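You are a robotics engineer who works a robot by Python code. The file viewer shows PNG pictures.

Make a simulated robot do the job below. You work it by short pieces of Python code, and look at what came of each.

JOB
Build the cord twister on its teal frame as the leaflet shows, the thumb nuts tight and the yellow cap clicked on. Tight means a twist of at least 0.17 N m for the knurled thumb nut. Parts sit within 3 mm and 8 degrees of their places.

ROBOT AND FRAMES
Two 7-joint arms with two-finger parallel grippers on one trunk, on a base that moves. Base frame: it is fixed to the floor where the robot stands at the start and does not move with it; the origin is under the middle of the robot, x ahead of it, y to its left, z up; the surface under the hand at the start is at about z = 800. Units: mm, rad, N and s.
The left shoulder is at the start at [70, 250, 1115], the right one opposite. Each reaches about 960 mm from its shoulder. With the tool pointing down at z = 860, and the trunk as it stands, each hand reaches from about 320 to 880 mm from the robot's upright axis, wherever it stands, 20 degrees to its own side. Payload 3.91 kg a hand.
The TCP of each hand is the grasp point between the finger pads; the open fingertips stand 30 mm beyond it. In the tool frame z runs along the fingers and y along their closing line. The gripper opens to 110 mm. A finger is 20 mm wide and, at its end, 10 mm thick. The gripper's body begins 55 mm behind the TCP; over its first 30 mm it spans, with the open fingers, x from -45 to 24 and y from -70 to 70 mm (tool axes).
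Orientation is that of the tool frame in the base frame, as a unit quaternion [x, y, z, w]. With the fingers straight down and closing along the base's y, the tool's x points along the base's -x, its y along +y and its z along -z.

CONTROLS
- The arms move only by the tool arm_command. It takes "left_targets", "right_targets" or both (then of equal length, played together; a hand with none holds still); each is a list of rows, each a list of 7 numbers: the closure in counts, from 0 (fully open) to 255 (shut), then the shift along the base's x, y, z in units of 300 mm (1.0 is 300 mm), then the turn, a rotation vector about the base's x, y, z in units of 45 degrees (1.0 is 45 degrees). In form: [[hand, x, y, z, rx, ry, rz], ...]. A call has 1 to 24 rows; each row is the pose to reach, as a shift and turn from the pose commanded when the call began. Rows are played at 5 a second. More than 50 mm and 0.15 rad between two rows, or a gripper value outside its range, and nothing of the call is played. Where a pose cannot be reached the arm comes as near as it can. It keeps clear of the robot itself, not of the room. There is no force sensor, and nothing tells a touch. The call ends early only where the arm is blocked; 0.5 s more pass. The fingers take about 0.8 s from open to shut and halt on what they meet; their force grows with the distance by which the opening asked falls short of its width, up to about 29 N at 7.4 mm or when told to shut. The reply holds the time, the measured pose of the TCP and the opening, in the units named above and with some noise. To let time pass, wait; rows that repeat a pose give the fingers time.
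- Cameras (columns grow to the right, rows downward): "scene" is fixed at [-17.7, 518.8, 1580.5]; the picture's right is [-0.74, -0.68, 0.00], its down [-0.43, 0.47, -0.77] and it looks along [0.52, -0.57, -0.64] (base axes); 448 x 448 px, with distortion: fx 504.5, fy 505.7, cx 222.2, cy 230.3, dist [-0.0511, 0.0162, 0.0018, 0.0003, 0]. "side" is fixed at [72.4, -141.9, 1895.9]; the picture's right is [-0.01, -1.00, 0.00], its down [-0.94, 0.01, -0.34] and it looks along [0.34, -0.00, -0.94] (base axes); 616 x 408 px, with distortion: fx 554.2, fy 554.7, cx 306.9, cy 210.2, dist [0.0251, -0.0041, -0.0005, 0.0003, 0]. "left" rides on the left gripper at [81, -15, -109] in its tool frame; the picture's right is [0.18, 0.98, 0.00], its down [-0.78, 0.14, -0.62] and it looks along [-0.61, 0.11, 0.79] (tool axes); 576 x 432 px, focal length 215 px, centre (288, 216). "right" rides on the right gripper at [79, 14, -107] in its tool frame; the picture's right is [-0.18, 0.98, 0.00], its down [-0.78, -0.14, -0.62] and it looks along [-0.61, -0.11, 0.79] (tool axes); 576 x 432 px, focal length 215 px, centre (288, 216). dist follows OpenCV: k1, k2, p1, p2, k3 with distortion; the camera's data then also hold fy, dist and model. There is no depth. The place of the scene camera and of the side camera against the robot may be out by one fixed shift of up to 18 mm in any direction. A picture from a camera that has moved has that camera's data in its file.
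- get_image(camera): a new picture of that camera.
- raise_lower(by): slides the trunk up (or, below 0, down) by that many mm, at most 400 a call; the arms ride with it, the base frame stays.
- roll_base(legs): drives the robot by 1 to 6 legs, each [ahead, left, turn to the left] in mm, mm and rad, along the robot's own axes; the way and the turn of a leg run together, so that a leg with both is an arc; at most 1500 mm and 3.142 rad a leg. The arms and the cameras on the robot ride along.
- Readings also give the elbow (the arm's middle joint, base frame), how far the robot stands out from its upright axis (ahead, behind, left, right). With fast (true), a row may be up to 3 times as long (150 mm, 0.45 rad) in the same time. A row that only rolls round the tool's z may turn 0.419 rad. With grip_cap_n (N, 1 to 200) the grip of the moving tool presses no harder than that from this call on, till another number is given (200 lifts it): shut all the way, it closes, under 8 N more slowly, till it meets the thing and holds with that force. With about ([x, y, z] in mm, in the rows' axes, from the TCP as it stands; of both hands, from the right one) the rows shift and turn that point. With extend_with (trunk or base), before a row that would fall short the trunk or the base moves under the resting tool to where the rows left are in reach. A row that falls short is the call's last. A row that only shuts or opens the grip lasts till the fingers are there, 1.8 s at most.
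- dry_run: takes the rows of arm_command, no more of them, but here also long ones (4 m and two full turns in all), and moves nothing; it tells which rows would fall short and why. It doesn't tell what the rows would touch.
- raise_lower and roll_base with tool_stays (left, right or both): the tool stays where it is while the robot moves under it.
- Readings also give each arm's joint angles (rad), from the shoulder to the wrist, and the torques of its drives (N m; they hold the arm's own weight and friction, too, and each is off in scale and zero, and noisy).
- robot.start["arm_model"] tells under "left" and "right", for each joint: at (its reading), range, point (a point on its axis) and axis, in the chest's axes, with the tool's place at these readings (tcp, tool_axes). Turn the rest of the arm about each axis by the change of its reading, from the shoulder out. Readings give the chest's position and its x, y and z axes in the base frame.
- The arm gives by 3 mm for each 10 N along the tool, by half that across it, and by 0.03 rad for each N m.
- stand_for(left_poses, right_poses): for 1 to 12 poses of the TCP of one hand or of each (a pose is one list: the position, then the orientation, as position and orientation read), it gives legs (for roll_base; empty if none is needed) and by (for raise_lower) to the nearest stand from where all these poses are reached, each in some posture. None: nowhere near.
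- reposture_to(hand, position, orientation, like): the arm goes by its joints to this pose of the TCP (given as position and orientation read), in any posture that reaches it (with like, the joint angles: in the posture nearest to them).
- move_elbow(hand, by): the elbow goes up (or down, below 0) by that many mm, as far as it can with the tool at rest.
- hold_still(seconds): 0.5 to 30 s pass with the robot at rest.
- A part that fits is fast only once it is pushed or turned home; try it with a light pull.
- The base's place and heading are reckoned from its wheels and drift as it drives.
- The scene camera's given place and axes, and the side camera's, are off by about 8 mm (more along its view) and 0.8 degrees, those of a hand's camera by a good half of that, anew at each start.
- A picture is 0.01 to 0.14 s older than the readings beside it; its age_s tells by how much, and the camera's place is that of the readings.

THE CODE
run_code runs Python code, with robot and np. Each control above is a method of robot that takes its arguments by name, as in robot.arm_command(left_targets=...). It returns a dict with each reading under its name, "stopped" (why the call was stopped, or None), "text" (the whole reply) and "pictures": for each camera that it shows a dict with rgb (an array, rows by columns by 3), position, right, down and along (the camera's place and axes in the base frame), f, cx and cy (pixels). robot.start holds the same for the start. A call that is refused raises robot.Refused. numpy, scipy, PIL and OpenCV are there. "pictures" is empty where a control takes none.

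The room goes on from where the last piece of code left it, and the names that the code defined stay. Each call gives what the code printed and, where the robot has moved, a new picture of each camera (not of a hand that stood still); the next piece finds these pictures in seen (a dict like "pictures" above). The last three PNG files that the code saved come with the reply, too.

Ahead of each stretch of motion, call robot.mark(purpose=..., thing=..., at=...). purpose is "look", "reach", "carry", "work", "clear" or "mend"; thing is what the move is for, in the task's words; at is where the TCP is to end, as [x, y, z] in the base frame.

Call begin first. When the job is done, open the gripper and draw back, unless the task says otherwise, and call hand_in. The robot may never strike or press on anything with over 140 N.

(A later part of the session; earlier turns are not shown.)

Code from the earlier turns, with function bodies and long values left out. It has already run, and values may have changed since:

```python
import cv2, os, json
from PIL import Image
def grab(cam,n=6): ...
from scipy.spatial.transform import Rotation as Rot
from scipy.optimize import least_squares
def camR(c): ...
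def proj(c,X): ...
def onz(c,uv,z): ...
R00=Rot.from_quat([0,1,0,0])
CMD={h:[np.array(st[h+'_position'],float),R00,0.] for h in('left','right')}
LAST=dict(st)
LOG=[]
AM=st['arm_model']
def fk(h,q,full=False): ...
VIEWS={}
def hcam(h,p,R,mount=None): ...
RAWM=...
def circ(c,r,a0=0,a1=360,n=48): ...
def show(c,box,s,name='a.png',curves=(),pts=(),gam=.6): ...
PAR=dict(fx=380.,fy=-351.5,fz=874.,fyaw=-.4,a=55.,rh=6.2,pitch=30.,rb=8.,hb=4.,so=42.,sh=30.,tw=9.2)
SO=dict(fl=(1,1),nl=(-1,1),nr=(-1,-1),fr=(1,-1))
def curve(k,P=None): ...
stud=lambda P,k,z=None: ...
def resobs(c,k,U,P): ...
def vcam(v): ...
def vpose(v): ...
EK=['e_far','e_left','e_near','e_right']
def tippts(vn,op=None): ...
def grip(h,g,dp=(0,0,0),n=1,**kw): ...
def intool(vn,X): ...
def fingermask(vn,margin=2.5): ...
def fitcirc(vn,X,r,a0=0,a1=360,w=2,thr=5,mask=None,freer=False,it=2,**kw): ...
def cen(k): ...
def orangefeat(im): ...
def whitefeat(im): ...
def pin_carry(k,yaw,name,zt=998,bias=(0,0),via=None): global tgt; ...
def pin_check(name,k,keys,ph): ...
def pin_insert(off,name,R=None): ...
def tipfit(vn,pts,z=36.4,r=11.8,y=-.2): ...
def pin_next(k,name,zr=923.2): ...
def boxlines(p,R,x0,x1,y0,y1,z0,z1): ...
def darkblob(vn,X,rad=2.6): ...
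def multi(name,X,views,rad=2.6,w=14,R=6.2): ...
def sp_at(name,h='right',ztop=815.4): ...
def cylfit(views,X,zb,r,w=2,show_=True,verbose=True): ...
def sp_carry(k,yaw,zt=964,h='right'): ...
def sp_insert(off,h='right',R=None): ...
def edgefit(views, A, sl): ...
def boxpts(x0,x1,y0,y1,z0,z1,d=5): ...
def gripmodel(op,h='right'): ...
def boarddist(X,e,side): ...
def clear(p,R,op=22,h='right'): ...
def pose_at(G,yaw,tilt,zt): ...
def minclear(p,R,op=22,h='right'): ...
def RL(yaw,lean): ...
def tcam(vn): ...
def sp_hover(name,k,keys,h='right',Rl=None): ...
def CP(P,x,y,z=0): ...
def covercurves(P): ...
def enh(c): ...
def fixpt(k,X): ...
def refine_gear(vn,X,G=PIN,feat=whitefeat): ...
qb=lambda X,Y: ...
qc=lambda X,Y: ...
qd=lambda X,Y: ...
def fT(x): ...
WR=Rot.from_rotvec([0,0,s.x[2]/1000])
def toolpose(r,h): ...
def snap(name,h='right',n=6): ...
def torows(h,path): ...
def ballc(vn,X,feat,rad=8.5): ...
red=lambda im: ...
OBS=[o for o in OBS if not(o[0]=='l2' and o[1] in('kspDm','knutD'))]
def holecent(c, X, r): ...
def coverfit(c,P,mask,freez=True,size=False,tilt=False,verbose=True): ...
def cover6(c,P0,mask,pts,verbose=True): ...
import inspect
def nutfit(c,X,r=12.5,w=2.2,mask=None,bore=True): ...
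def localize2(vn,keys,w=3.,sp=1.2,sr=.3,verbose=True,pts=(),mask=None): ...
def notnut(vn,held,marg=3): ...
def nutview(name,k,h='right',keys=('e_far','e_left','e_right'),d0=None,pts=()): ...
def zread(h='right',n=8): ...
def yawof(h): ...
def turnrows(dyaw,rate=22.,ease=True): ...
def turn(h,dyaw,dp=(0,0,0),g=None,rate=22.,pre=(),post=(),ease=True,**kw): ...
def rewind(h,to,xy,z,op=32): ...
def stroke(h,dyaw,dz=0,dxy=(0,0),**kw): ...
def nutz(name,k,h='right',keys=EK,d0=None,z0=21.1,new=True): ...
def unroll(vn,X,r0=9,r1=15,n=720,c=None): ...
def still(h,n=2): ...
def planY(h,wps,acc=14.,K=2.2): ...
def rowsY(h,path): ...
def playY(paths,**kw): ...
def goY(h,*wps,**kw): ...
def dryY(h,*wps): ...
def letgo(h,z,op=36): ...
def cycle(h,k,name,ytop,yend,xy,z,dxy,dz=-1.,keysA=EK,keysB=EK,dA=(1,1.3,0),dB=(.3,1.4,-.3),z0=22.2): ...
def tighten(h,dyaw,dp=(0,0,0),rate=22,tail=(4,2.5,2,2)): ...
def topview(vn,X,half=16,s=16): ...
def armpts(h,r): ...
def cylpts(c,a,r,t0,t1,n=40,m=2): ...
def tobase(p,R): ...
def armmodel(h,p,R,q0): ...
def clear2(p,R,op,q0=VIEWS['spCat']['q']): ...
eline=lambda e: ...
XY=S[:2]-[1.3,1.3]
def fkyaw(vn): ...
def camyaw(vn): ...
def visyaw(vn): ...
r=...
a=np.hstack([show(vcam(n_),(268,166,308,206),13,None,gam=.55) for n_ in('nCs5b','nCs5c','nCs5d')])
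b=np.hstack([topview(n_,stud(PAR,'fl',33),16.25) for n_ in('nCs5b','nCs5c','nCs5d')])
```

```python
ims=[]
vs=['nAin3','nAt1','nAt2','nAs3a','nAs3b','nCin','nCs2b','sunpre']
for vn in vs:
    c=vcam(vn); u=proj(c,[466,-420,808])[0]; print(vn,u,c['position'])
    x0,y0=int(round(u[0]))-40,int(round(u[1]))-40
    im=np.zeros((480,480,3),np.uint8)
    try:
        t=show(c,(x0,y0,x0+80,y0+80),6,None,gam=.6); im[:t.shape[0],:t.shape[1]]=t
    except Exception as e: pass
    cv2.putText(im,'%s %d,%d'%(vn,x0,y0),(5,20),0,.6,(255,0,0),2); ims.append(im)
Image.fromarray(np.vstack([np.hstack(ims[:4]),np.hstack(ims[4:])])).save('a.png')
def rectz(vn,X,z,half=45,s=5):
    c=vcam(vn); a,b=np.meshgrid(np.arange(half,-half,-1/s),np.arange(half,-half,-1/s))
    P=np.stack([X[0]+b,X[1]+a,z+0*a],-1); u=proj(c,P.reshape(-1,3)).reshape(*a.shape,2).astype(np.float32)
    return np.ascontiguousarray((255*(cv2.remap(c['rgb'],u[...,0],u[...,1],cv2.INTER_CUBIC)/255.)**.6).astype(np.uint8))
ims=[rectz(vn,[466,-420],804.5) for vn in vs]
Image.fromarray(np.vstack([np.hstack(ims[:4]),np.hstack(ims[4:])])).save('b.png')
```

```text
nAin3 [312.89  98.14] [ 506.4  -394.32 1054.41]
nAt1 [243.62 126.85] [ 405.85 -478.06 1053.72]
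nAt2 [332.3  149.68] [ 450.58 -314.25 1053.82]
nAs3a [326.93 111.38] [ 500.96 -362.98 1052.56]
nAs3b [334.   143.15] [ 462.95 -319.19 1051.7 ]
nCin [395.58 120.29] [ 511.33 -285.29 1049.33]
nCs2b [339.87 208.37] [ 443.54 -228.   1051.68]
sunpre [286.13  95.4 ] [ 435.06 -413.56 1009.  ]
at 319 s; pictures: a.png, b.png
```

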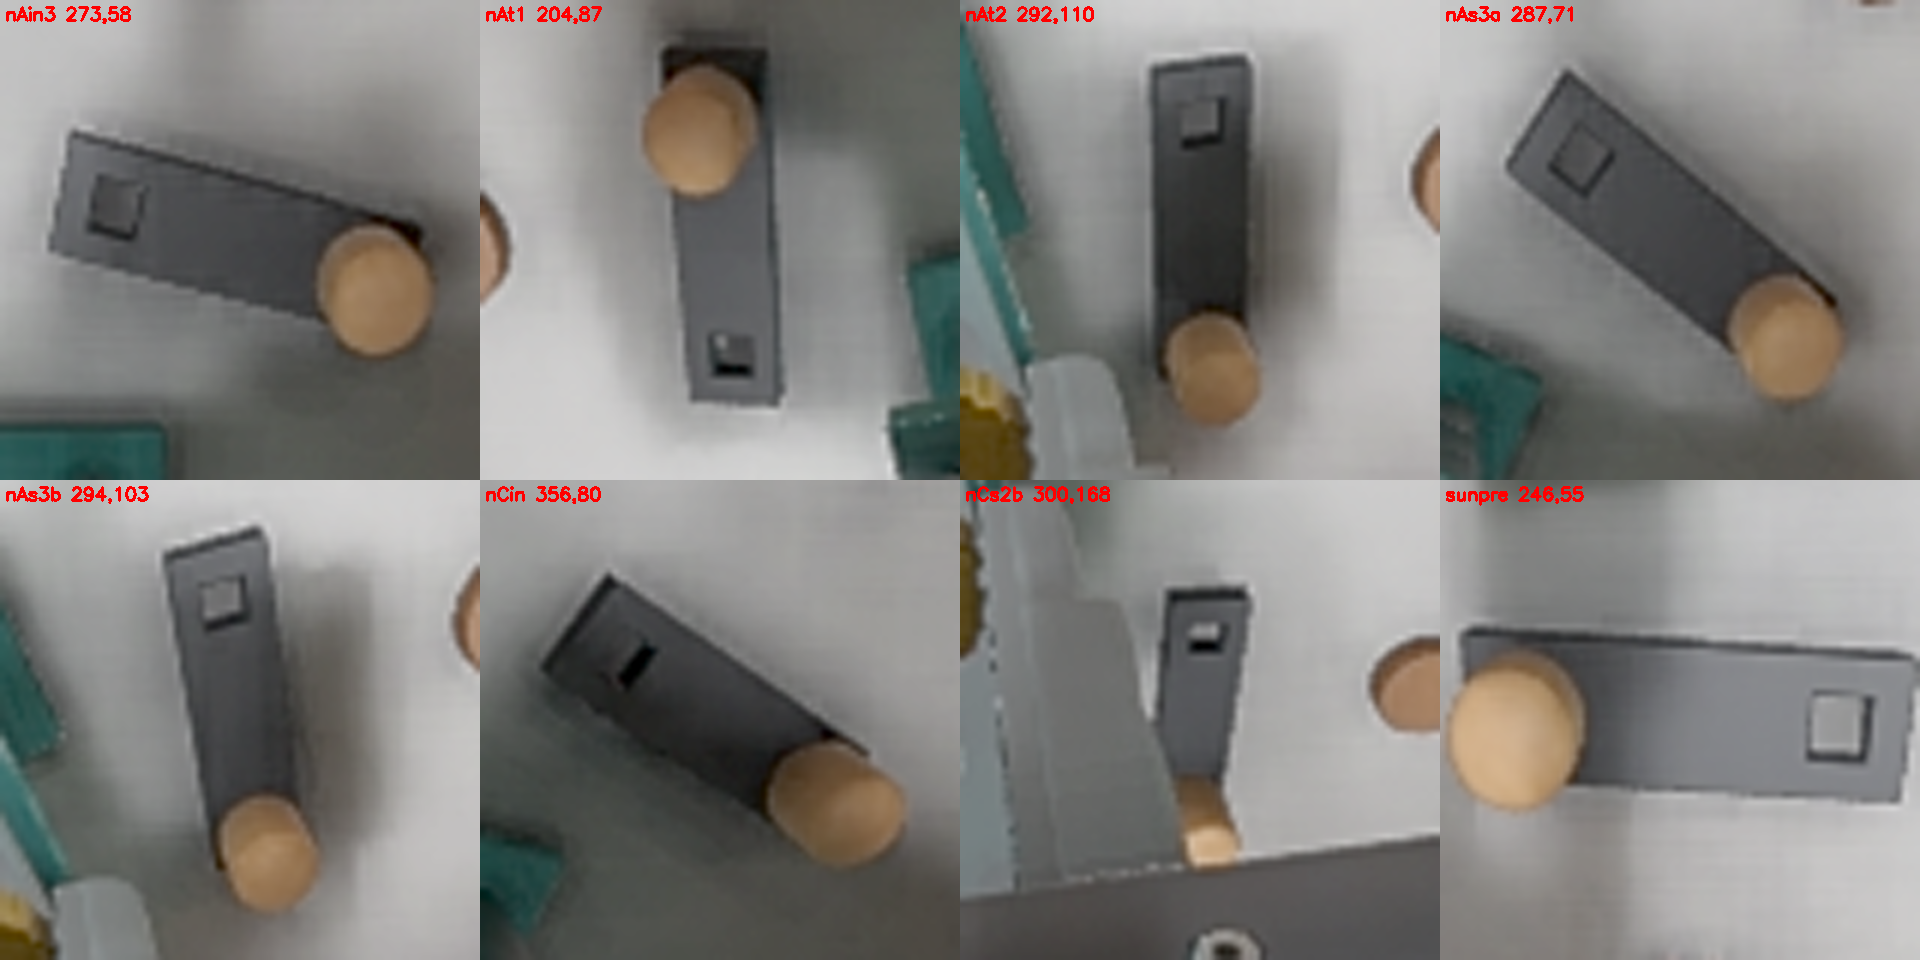

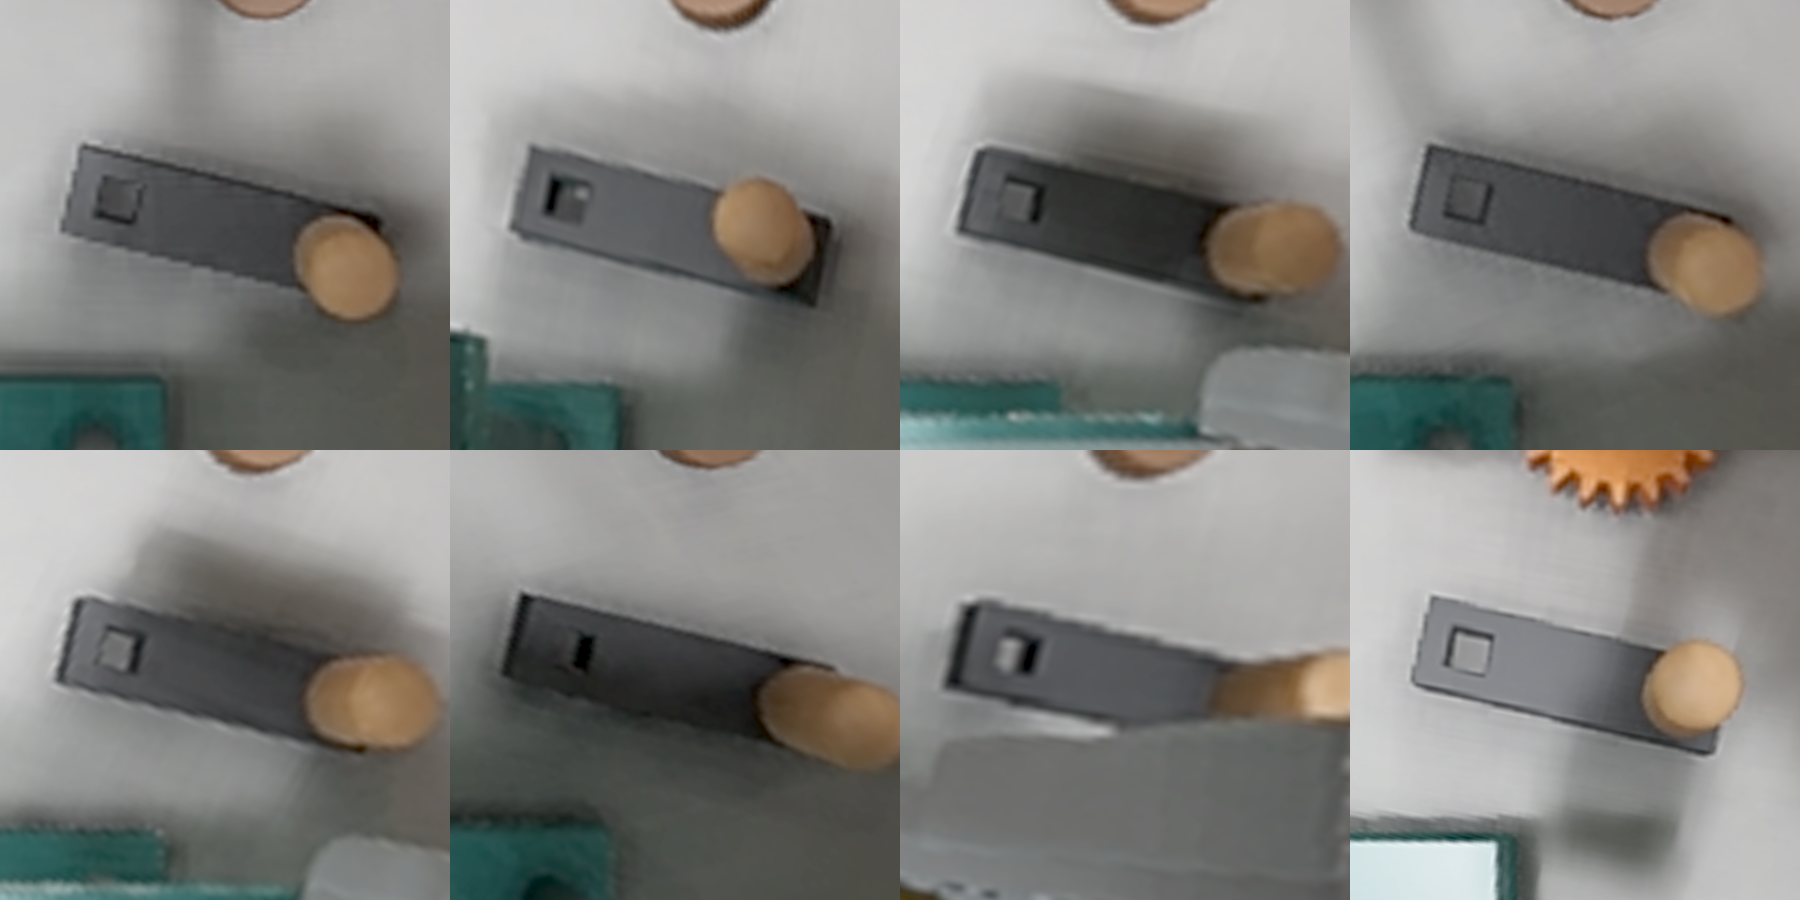

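```python
for vn in('spDat','spDhov','spDin'):
    v=VIEWS[vn]; print(vn,v['h'],vpose(vn)[0],'vs cmd',vpose(vn)[0]-v['cmd'][0],'d',v.get('d'),v['q'],np.degrees((v['cmd'][1]*R00.inv()).as_rotvec()))
v=snap('nDpre','left'); c=vcam('nDpre')
X1,X2,r2,U1,U2=nutfit(c,[530.5,334.6,811.5],r=12.1,mask=fingermask('nDpre',1)); print(X1,X2,r2,vpose('nDpre')[0],CMD['left'][0]); print('tool',intool('nDpre',X1),intool('nDpre',X2))
u=proj(c,X1)[0]; show(c,(u[0]-50,u[1]-45,u[0]+50,u[1]+45),10,'a.png',[circ(X1,12.1),circ(X2,r2,n=16)],[U1,U2])
print(AM['left']['range'],LAST['left_joint angles'],LAST['left_opening'])
print([l['left_joint torques'][6] for l in LOG[-60:]])
```

```text
spDat left [546.44 250.93 837.8 ] vs cmd [ 0.24 -0.07  0.8 ] d [-0.24  0.21  0.13  0.    0.    0.  ] [ 1.14  0.86 -1.8   1.57 -1.89  1.03 -2.31] [ 0.  0. -0.]
spDhov left [ 337.21 -309.43  950.25] vs cmd [-1.28  0.    1.77] d [ 0.1   0.77  0.9  -0.   -0.    0.  ] [ 1.14 -0.27 -1.77  1.5  -1.98  1.48 -1.31] [ 0.  0. -0.]
spDin left [ 337.01 -309.2   916.89] vs cmd [-2.14  0.35  2.7 ] d [-0.78  0.29  1.1  -0.   -0.    0.  ] [ 1.09 -0.27 -1.8   1.45 -2.02  1.44 -1.33] [ 0.  0. -0.]
[531.73 335.87 811.5 ] [531.21 335.62 811.5 ] 2.4118082115254835 [530.17 335.28 869.55] [530.5 334.6 870. ]
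tool [-1.67  0.37 58.05] [-1.15  0.12 58.05]
[[-1.15192, 2.96706], [-0.40143, 2.56563], [-2.56563, 2.56563], [0.03491, 2.51327], [-2.86234, 2.86234], [-2.00713, 2.00713], [-3.00197, 3.00197]] [1.192, 1.042, -1.817, 1.621, -1.827, 1.019, -2.463] 35.7
[0.2, 0.01, -0.07, -0.09, 0.02, 0.08, 0.0, 0.02, -0.14, -0.05, -0.06, 0.02, 0.05, -0.06, -0.11, 0.08, 0.08, -0.1, -0.14, 0.0, -0.01, -0.03, 0.03, 0.05, -0.04, 0.05, -0.12, 0.02, 0.02, 0.04, 0.0, -0.06, 0.08, -0.01, 0.04, -0.03, 0.03, 0.04, 0.0, -0.06, -0.02, 0.04, 0.0, 0.02, 0.22, 0.0, -0.05, -0.02, 0.08, -0.1, 0.1, -0.09, -0.06, 0.02, 0.02, 0.0, -0.17, 0.1, -0.07, -0.01]
at 319 s; pictures: a.png
```

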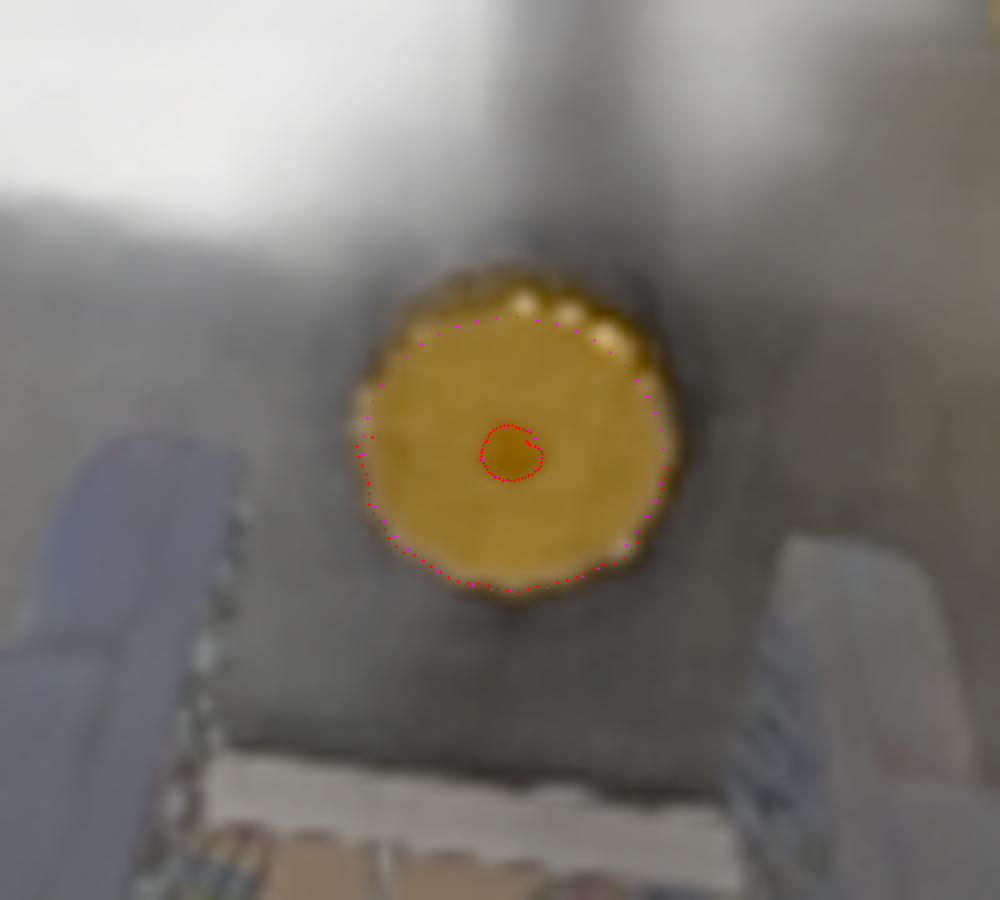

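```python
yel=lambda im:(im[...,0]+im[...,1])/2-im[...,2]
for vn,X in(('nDpre',[531.5,335.7,811.5]),('nBpre',[412.9,-131.4,811.5]),('nApre',[458.2,-218.6,811.5]),('nCpre',[672.5,-68.9,811.5])):
    c=vcam(vn); d=np.array(X[:2])-c['position'][:2]; a=np.degrees(np.arctan2(d[1],d[0]))
    o=[]
    for ft in(None,yel):
        Xf,rf,Uf=fitcirc(c,X,12.4,a-100,a+100,w=1.8,freer=True,feat=ft,thr=3); o.append((Xf.round(2),round(rf,2),len(Uf)))
    print(vn,o)
c=vcam('nDpre'); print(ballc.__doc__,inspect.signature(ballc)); 
Bc=np.array([533.85,405.7,806.3]); u=proj(c,Bc)[0]; print(u)
show(c,(230,120,400,230),8,'a.png',[circ([531.5,335.7,811.5],12.2),Bc[None]])
cd=grab('side',6); print(onz(cd,np.array([75.5,176.5]),811.5))
```

```text
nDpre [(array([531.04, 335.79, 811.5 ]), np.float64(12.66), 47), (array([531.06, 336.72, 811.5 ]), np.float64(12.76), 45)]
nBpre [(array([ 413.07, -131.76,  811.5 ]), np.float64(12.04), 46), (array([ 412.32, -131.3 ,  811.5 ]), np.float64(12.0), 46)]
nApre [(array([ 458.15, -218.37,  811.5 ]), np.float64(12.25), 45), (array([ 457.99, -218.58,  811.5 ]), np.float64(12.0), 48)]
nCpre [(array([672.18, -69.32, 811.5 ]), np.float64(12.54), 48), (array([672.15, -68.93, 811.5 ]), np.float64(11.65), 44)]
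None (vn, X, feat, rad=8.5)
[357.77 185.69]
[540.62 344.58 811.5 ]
at 319 s; pictures: a.png
```

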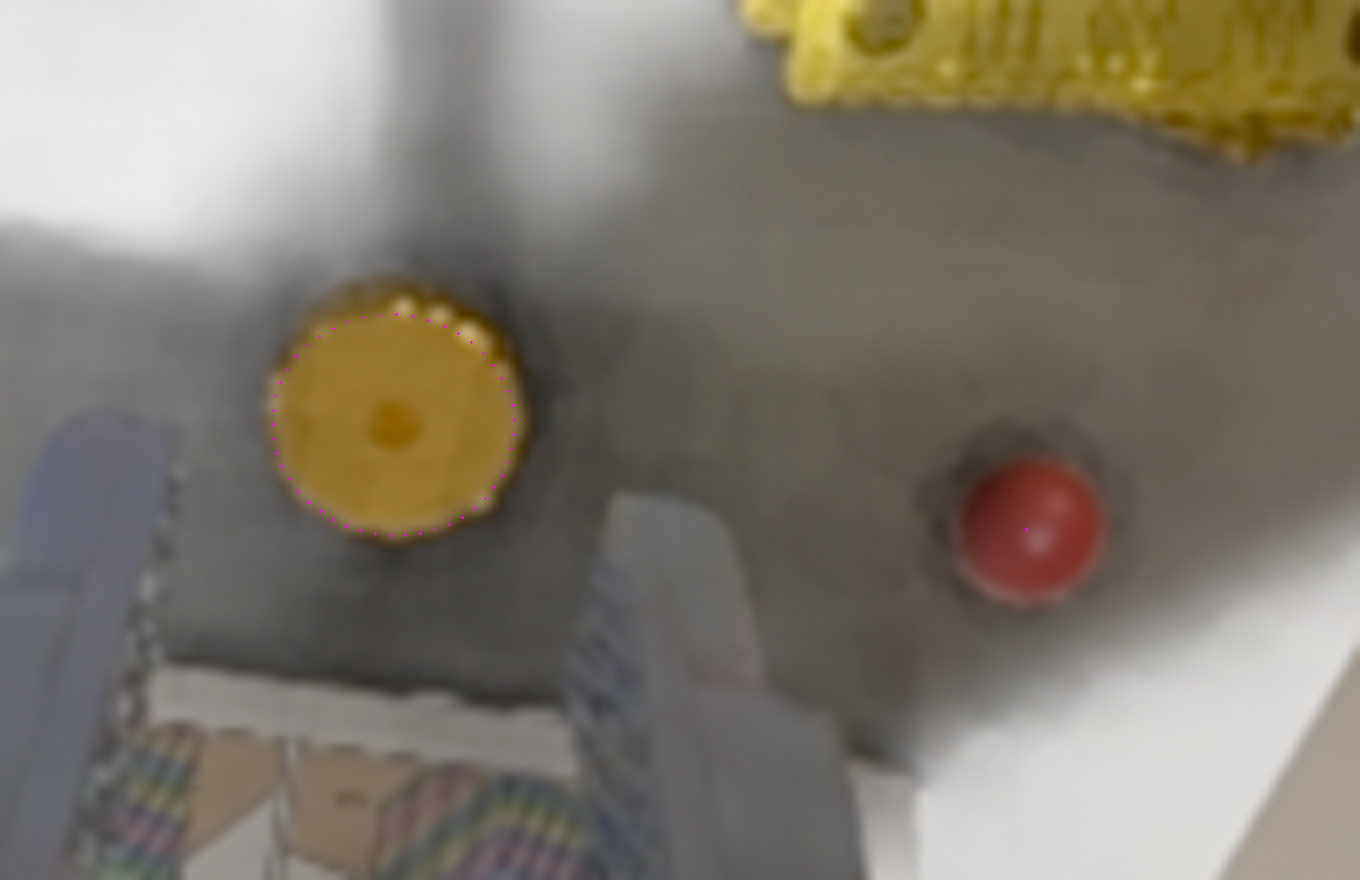

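```python
robot.mark(purpose='clear',thing='thumb nut',at=[470,-530,965])
letgo('right',930.6,32)
c0=CMD['right'][0]
pr=planY('right',[dict(p=[c0[0],c0[1],966],v=30,r=18),dict(p=[462,-430,970],yaw=-25,r=40),dict(p=[468,-530,965],yaw=-13)])
pl=planY('left',[dict(p=[531.8,334.9,834.6],v=10)])
robot.mark(purpose='reach',thing='thumb nut',at=[531.5,335.7,834])
r=playY({'right':pr,'left':pl})
snap('crwait','right')
v=snap('nDat','left'); c=vcam('nDat')
X1,X2,r2,U1,U2=nutfit(c,[531.3,335.7,811.5],r=12.4,mask=fingermask('nDat',1)); print(X1,X2,r2,vpose('nDat')[0]); print('tool',intool('nDat',X1),intool('nDat',X2))
u=proj(c,X1)[0]; show(c,(u[0]-50,u[1]-45,u[0]+50,u[1]+45),10,'a.png',[circ(X1,12.1),circ(X2,r2,n=16),tippts('nDat')],[U1,U2])
```

```text
r t 319.3 pos [ 421.28 -310.54  930.5 ] err [ 0.35  0.76 -0.1 ] rot err [-0.06  0.15 -0.14] open 32.4 stop None
   yaw -46.0 q [0.942, 0.972, -1.497, 2.119, 1.03, -1.379, 1.991] T7 0.34 elbow [263.2, -640.7, 1206.1]
r t 322.3 pos [ 467.85 -529.92  964.9 ] err [-0.15  0.08 -0.1 ] rot err [ 0.    0.   -0.42] open 32.4 stop None
   yaw -13.0 q [1.007, 1.337, -1.436, 1.892, 1.306, -1.22, 0.827] T7 0.32 elbow [167.2, -704.8, 1287.5]
l t 322.3 pos [531.78 335.8  834.5 ] err [-0.02  0.9  -0.1 ] rot err [0.23 0.   0.13] open 35.7 stop None
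   yaw 0.0 q [1.136, 0.995, -1.824, 1.545, -1.84, 0.96, -2.473] T7 0.02 elbow [281.1, 503.4, 1241.8]
[532.07 335.8  811.5 ] [531.75 335.7  811.5 ] 2.641774753542695 [532.01 334.77 834.08]
tool [-0.09  0.95 22.59] [ 0.23  0.85 22.59]
at 322 s; pictures: scene, right, left, side, a.png
```

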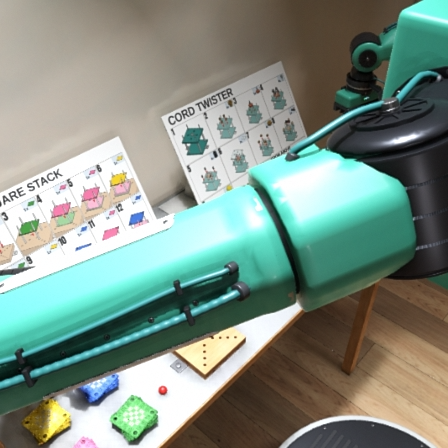

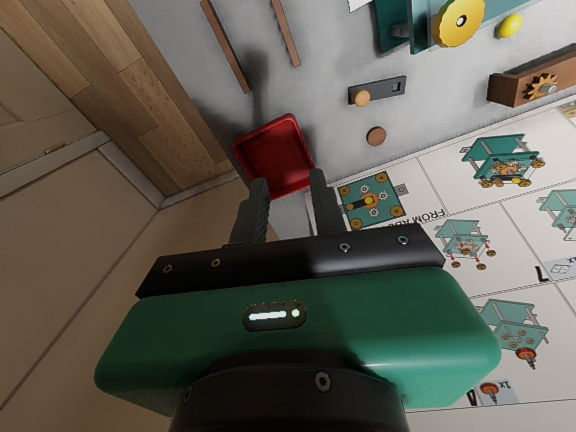

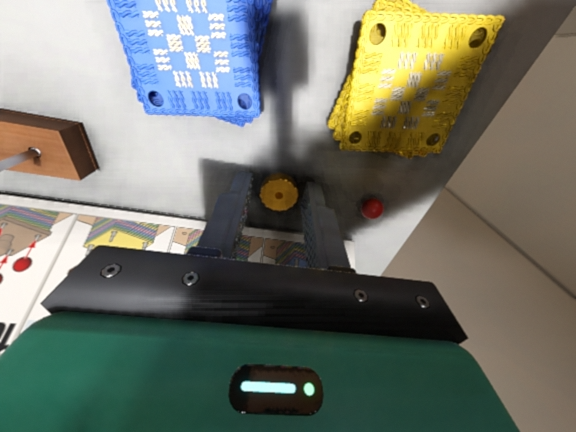

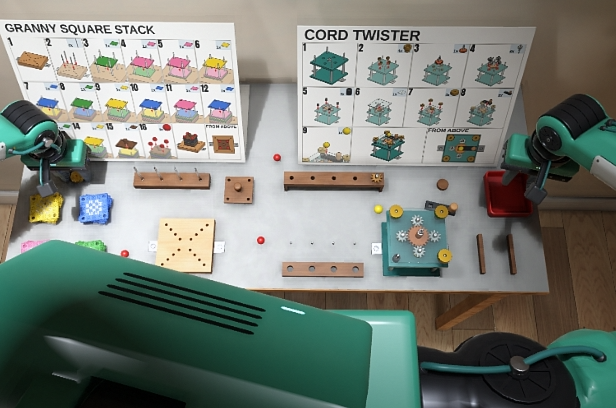

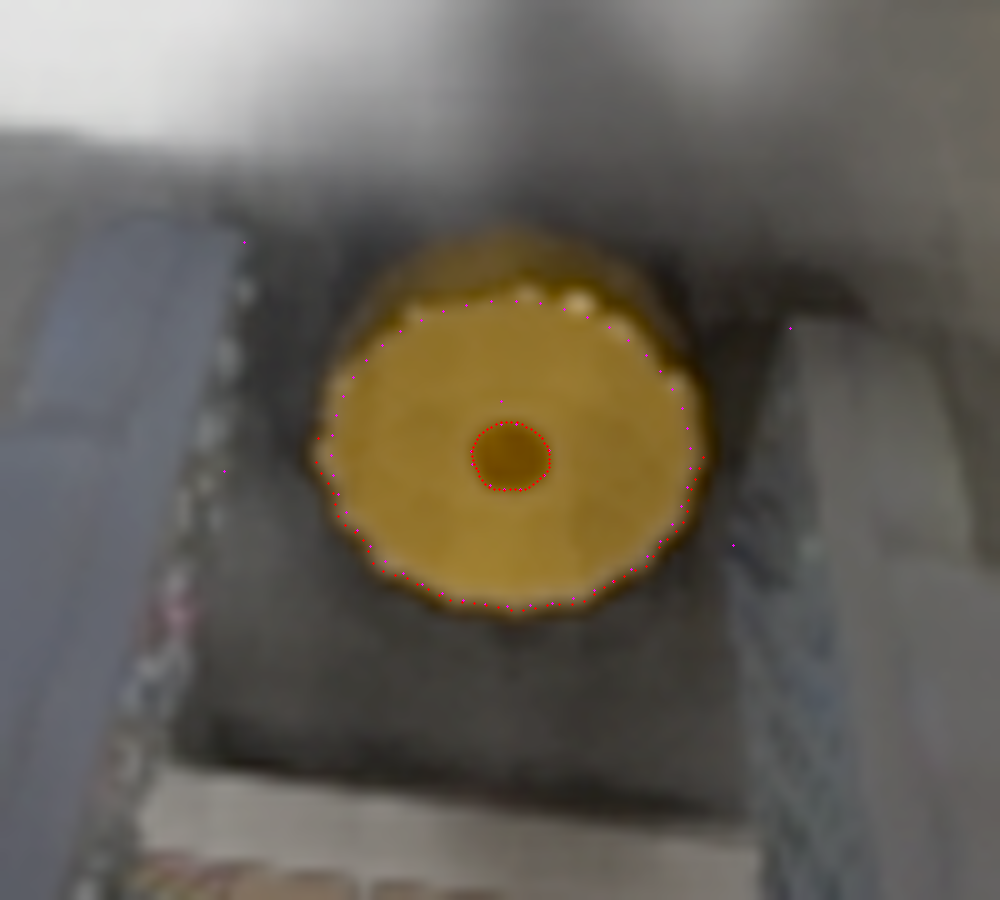

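```python
r=grip('left',255,dp=[0,.7,0]); snap('nDheld0','left')
S=stud(PAR,'nl'); H=S[:2]-[-1.0,0.]
w=[dict(p=[529,333,915],yaw=10,v=32,r=40),dict(p=[492,240,966],yaw=48,r=50),dict(p=[H[0],H[1],968],yaw=208,r=20),dict(p=[H[0],H[1],947.],yaw=215,v=14)]
if dryY('left',*w) and 22<r['left_opening']<26:
    robot.mark(purpose='carry',thing='thumb nut',at=[S[0],S[1],935])
    r=goY('left',*w)
    v=snap('nDhov','left')
    cv_=[curve(x) for x in EK]+[circ(stud(PAR,kk,z),2.5,n=12) for z in(30,) for kk in SO]+[circ(stud(PAR,kk,z),6,n=24) for z in(0,) for kk in SO]+[circ(stud(PAR,kk,33),12.1) for kk in('fl','fr','nr')]
    show(vcam('nDhov'),(190,0,480,250),5,'a.png',cv_,gam=.7)
```

```text
l t 322.8 pos [530.48 335.3  834.6 ] err [-1.32 -0.3  -0.  ] rot err [0.23 0.11 0.13] open 23.4 stop None
30 rows; every row is in reach
l t 326.4 pos [433.87  38.57 966.7 ] err [-1.48  1.49 -0.04] rot err [0.11 0.34 0.01] open 23.4 stop None
   yaw 107.1 q [1.129, 0.641, -1.613, 2.065, -2.028, 1.475, 0.182] T7 -0.14 elbow [371.2, 402.2, 1202.2]
l t 330.1 pos [ 338.28 -310.06  946.1 ] err [-0.36 -0.62 -0.9 ] rot err [ 0.07  0.14 -0.32] open 23.4 stop None
   yaw 215.0 q [0.874, -0.25, -1.545, 1.501, -2.265, 1.703, 2.299] T7 -0.07 elbow [365.3, 61.8, 1100.6]
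at 330 s; pictures: scene, left, side, a.png
```

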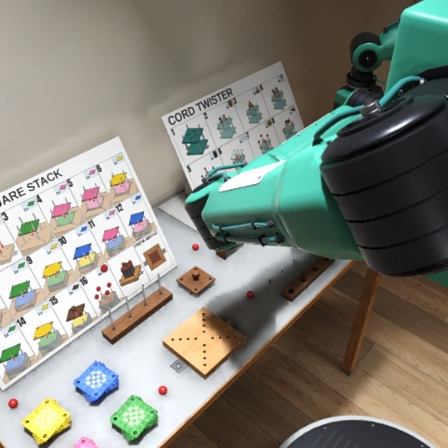

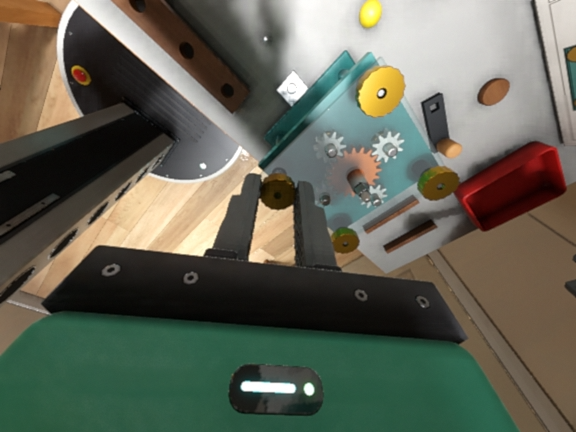

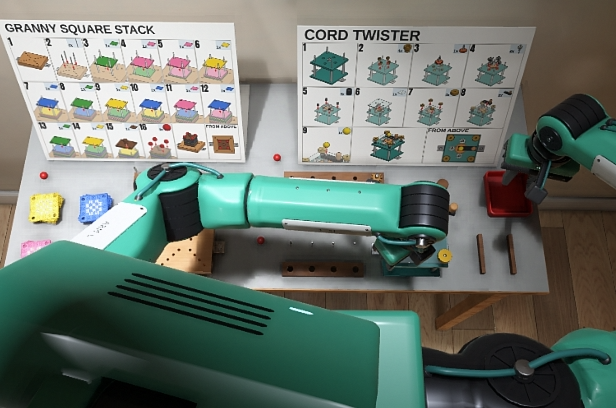

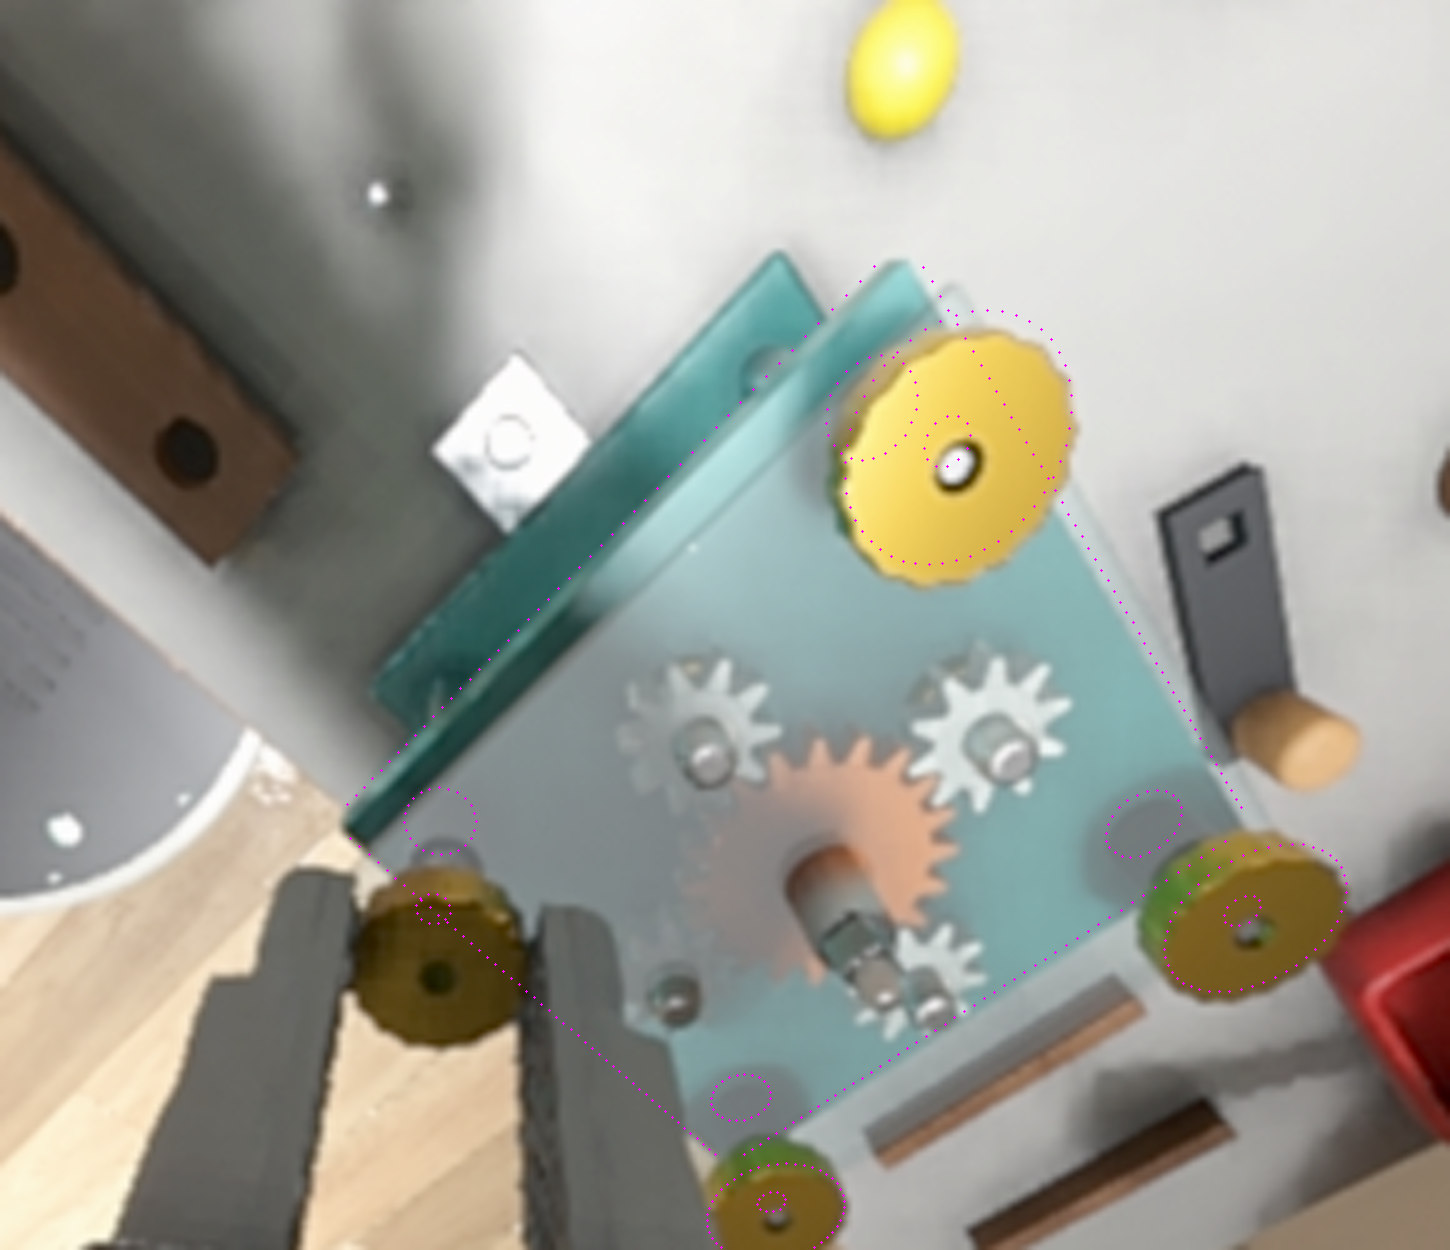

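```python
def ptfit(vn,pts,sp=2,sr=.3):
    v=VIEWS[vn]
    def f(d):
        c=hcam(v['h'],v['p']+d[:3],Rot.from_rotvec(d[3:]/100)*v['R']); return np.concatenate([d[:3]/sp,d[3:]/sr]+[(proj(c,X)[0]-u)/.4 for X,u in pts])
    s=least_squares(f,np.zeros(6)); v['d']=s.x*[1,1,1,.01,.01,.01]; print('ptfit',s.x,s.fun[6:]*.4)
pts=[(stud(PAR,'fl'),np.array([381.,93.])),(stud(PAR,'fr',33),np.array([440.,186.])),(stud(PAR,'nr',33),np.array([345.,243.]))]
ptfit('nDhov',pts)
def notnuts(vn,ks=('fl','fr','nr'),held=None):
    c=vcam(vn); m=np.zeros((432,576),np.uint8)
    for k in ks:
        X=np.vstack([circ(stud(PAR,k,33),12.6),circ(stud(PAR,k,24),12.6)])
        if ((X-c['position'])@c['along']).min()>20: cv2.fillConvexPoly(m,cv2.convexHull(np.round(proj(c,X)).astype(np.int32)),1)
    m=cv2.dilate(m,np.ones((7,7),np.uint8)); m2=notnut(vn,held) if held is not None else (lambda U:np.ones(len(U),bool))
    return lambda U:(m[np.clip(np.round(U[:,1]).astype(int),0,431),np.clip(np.round(U[:,0]).astype(int),0,575)]==0)&m2(U)
heldD=np.array([0,0,23.])
p,R=localize2('nDhov',EK,w=1.2,pts=pts[:1],mask=notnuts('nDhov',held=heldD))
ct=tcam('nDhov'); X2,r2,U2=fitcirc(ct,heldD,2.7,w=1.5,freer=True); X1,r1,U1=fitcirc(ct,heldD,12.3,100,260,w=1.5,mask=fingermask('nDhov',.5))
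B=p+R.apply((X1+X2)/2+[0,0,13]); print('bore',X2,r2,'outer',X1,'bottom',B,'off',S-B)
cv_=[curve(x) for x in EK]+[circ(stud(PAR,kk,z),2.5,n=12) for z in(30,) for kk in SO]+[circ(stud(PAR,'nl',z),6,n=24) for z in(0,16)]+[circ(stud(PAR,kk,33),12.2) for kk in('fl','fr','nr')]+[circ(p+R.apply(X2),12.2),circ(p+R.apply(X2+[0,0,9]),12.2,n=24)]
show(vcam('nDhov'),(240,40,480,260),6,'a.png',cv_,gam=.7)
show(vcam('nDhov'),(250,150,310,215),14,'b.png',cv_,gam=.55)
```

```text
ptfit [ 0.39  3.06  1.46 -0.13  0.09  0.38] [-0.39 -0.26 -0.01  0.2   0.55  0.13]
nDhov pose [ 338.17 -308.77  945.84] d [0.62 2.66 0.21] [-0.25 -0.1   0.1 ] vs cmd [-0.46  0.67 -1.16] sd [0.22 0.2  0.46] [('e_far', 28, 0.12), ('e_left', 47, 0.36), ('e_right', 30, 0.1)]
bore [-0.15 -0.22 23.  ] 2.4888684447069025 outer [ 0.69 -0.05 23.  ] bottom [ 338.31 -308.64  909.84] off [-0.68 -0.8  -3.46]
at 330 s; pictures: a.png, b.png
```

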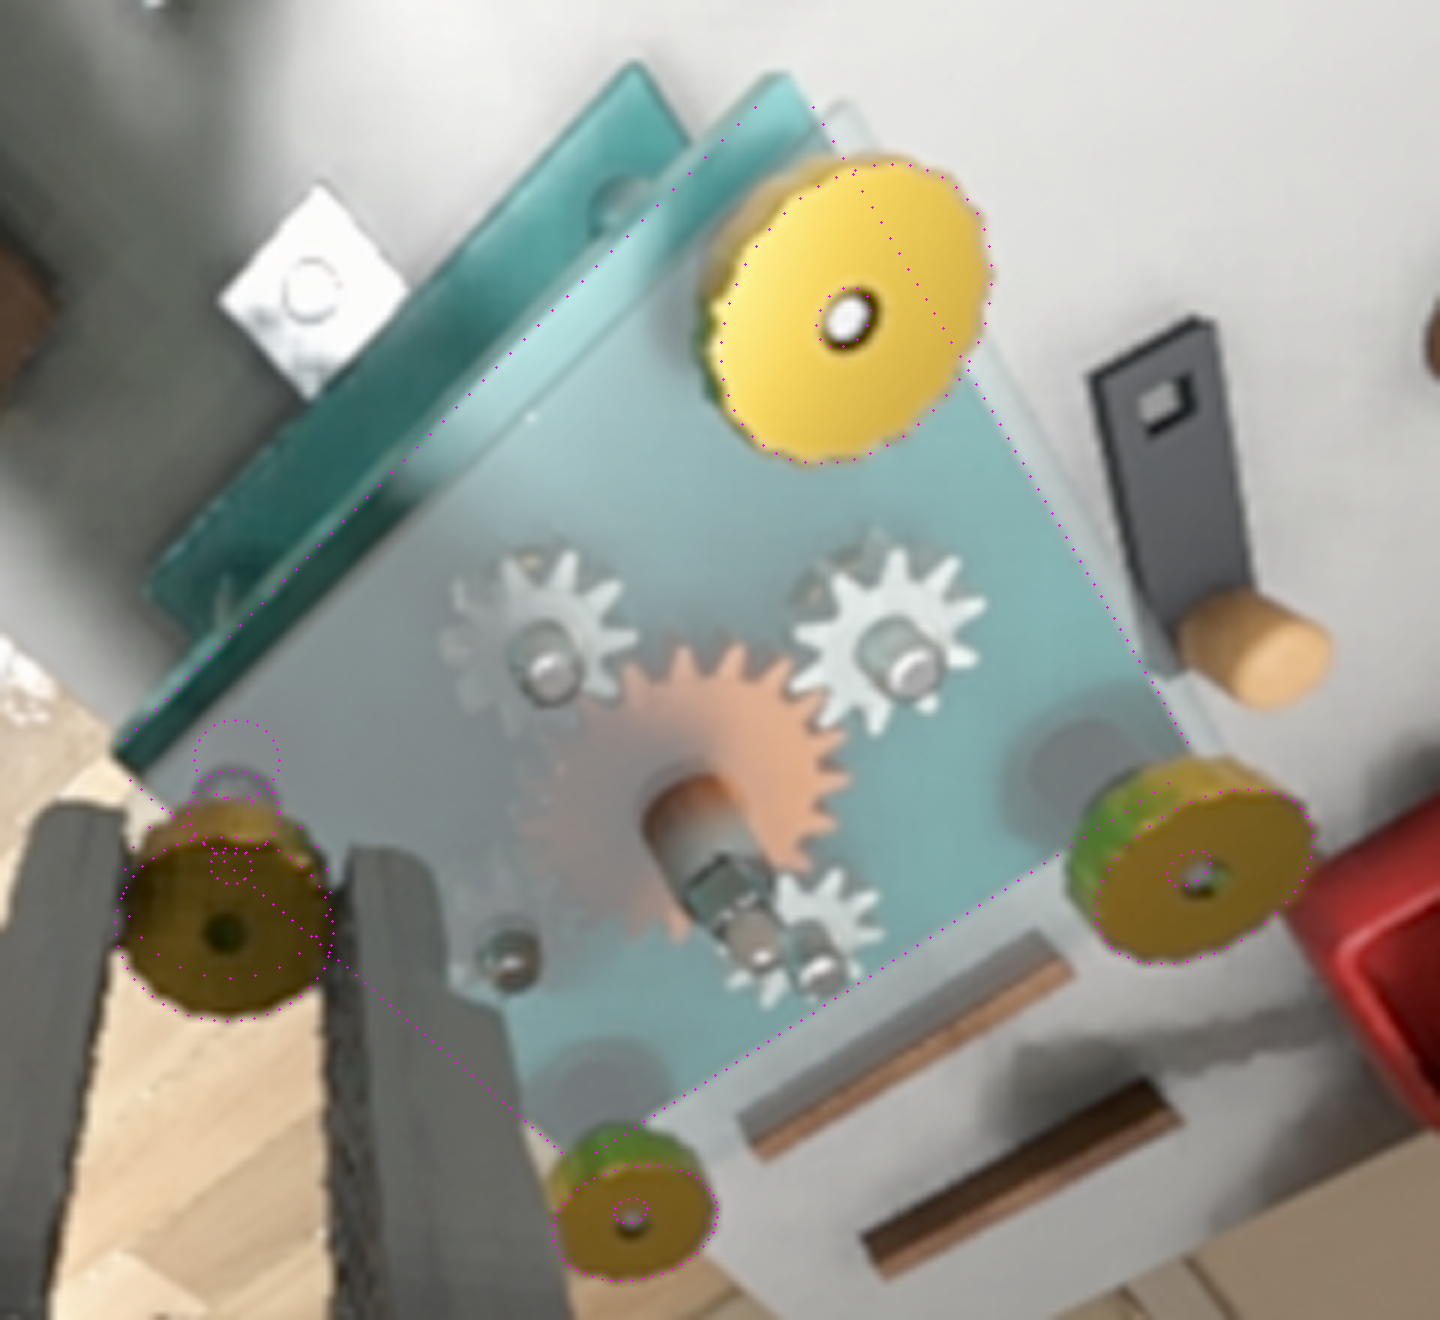

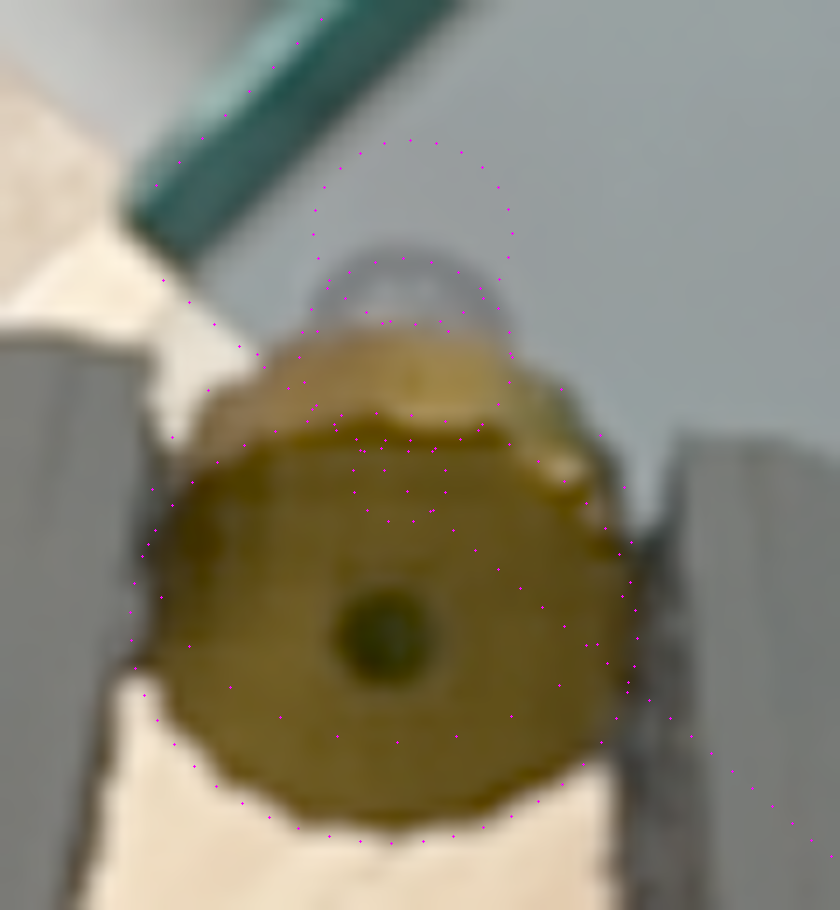

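```python
ims=[]
for vn in('nDat','nDheld0','nDhov'):
    ct=tcam(vn); X2,r2,U2=fitcirc(ct,heldD+[.3,0,0],2.7,w=1.5,freer=True)
    m=fingermask(vn,.5); Xa,ra,Ua=fitcirc(ct,heldD+[.4,0,0],12.3,w=1.3,freer=True,mask=m)
    print(vn,'bore',X2,round(r2,2),'outline',Xa,round(ra,2),len(Ua))
    ims.append(show(ct,(254,164,304,214),12,None,[circ(Xa,ra),circ(Xa,2.7,n=16)],[Ua],gam=.5))
Image.fromarray(np.hstack(ims)).save('a.png')
```

```text
nDat bore [-0.02  0.88 23.  ] 2.65 outline [ 0.06  0.87 23.  ] 12.8 45
nDheld0 bore [-0.24 -0.07 23.  ] 2.59 outline [-0.14 -0.06 23.  ] 12.88 26
nDhov bore [-0.16 -0.2  23.  ] 2.49 outline [ 0.02 -0.17 23.  ] 11.75 33
at 330 s; pictures: a.png
```

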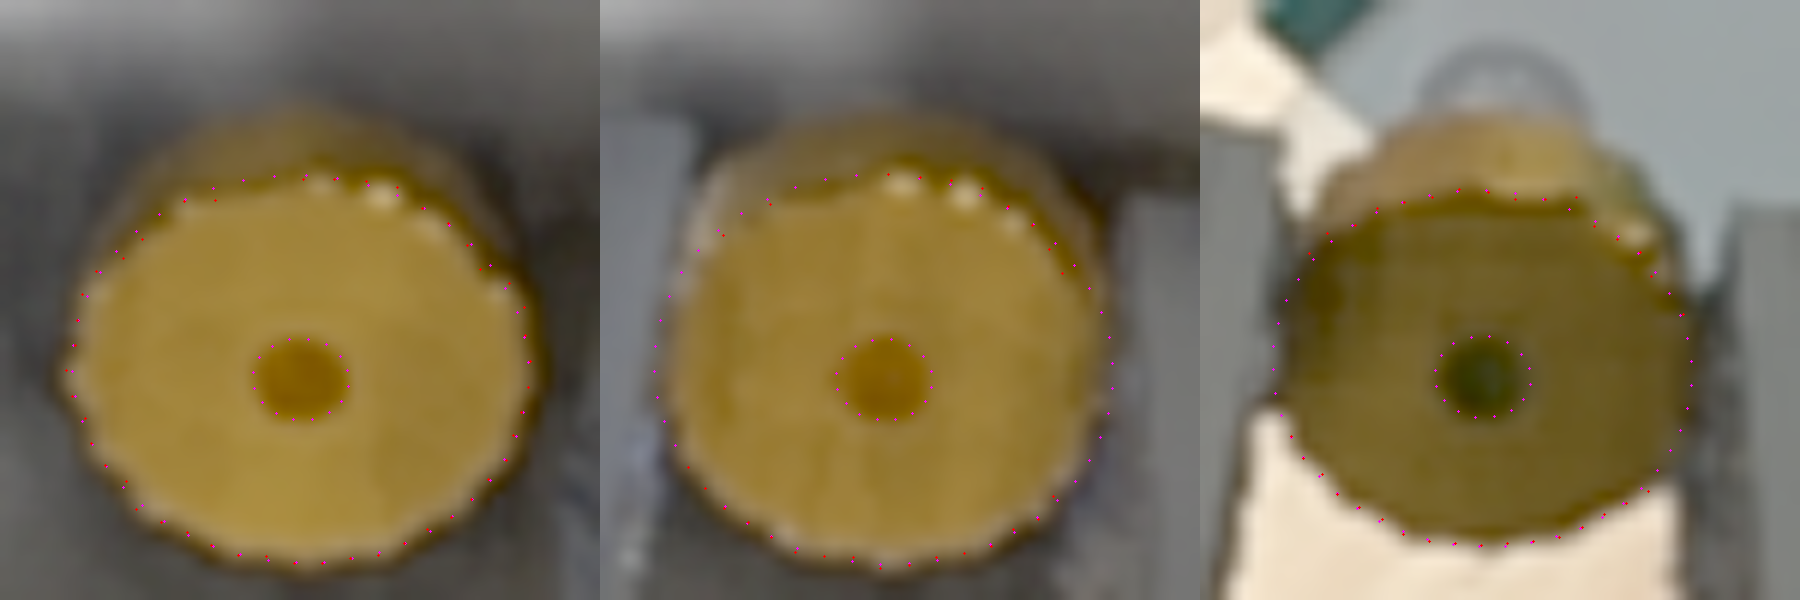

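```python
c0=CMD['left'][0]+[-.45,-.6,0]; XY=c0[:2].copy()
r=goY('left',dict(p=c0-[0,0,1.5],v=3,r=.5),dict(p=[c0[0],c0[1],934.],v=4))
def nutzL(name,d0,keys=EK,z0=22.8,w=1.6,ks=('fl','fr','nr')):
    v=snap(name,'left'); v['d']=np.array(d0,float); held=np.array([0,-.15,z0])
    p,R=localize2(name,list(keys),w=w,mask=notnuts(name,ks,held))
    ct=tcam(name); X2,r2,U2=fitcirc(ct,held,2.6,w=1.5,freer=True); X1,r1,U1=fitcirc(ct,held,12.1,w=1.4,freer=True,mask=fingermask(name,.5))
    c=vcam(name); S=stud(PAR,'nl'); out=[]
    for X in(X2,X1):
        d=p+R.apply(X)-c['position']; t=((S-c['position'])[:2]@d[:2])/(d[:2]@d[:2]); Q=c['position']+t*d; e=(S-Q)[:2]; u=d[:2]/np.linalg.norm(d[:2])
        out.append((round(float(Q[2]-PAR['fz']),2),round(float(u[0]*e[1]-u[1]*e[0]),2)))
    print('   bore',X2,'outer',X1,'top above plate / side miss',out,'TCP above plate',round(p[2]-PAR['fz'],2))
    return p,R
dA=VIEWS['nDhov']['d'].copy()
p,R=nutzL('nDin',dA)
cv_=[curve(x) for x in EK]+[circ(stud(PAR,kk,33),12.2) for kk in('fl','fr','nr')]
show(vcam('nDin'),(240,40,480,260),4,'a.png',cv_,gam=.7)
if 934.2<p[2]<936.8 and p[2]-934>0:
    robot.mark(purpose='work',thing='thumb nut',at=[S[0],S[1],932])
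    r=stroke('left',-293,dz=-.3,dxy=(.5,0))
    nutzL('nDs1b',np.zeros(6),w=2.5)
    show(vcam('nDs1b'),(100,40,400,260),4,'b.png',cv_,gam=.7)
```

```text
l t 331.2 pos [ 336.88 -310.86  935.9 ] err [-1.3  -0.83  1.9 ] rot err [0.22 0.07 0.18] open 23.4 stop None
   yaw 215.0 q [0.864, -0.251, -1.557, 1.48, -2.274, 1.686, 2.297] T7 0.08 elbow [362.7, 64.1, 1094.8]
nDin pose [ 337.59 -309.29  935.96] d [1.08 1.79 0.51] [ 0.   -0.05 -0.1 ] vs cmd [-0.6   0.74  1.96] sd [0.26 0.18 0.45] [('e_far', 29, 0.12), ('e_left', 48, 0.24), ('e_right', 29, 0.0)]
   bore [-0.08 -0.12 22.8 ] outer [ 0.14 -0.18 22.8 ] top above plate / side miss [(36.74, 0.35), (36.39, 0.39)] TCP above plate 59.58
l t 334.6 pos [ 336.88 -311.86  935.2 ] err [-1.8  -1.83  1.5 ] rot err [ 0.25 -0.06  0.27] open 23.4 stop None
   yaw -78.0 q7 -2.597 torques [20.7, -3.85, 8.61, -0.15, -0.75, -0.79, -0.06] elbow [425.1, 26.5, 1249.4]
nDs1b pose [ 338.67 -312.77  933.76] d [ 1.63 -1.49 -0.55] [0.03 0.06 0.08] vs cmd [-0.02 -2.73  0.06] sd [0.18 0.24 0.42] [('e_far', 17, 0.11), ('e_left', 42, 0.27), ('e_near', 8, 0.25)]
   bore [-0.29 -0.07 22.8 ] outer [-0.19 -0.11 22.8 ] top above plate / side miss [(40.35, 0.1), (40.18, 0.12)] TCP above plate 57.37
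at 335 s; pictures: scene, left, side, a.png, b.png
```

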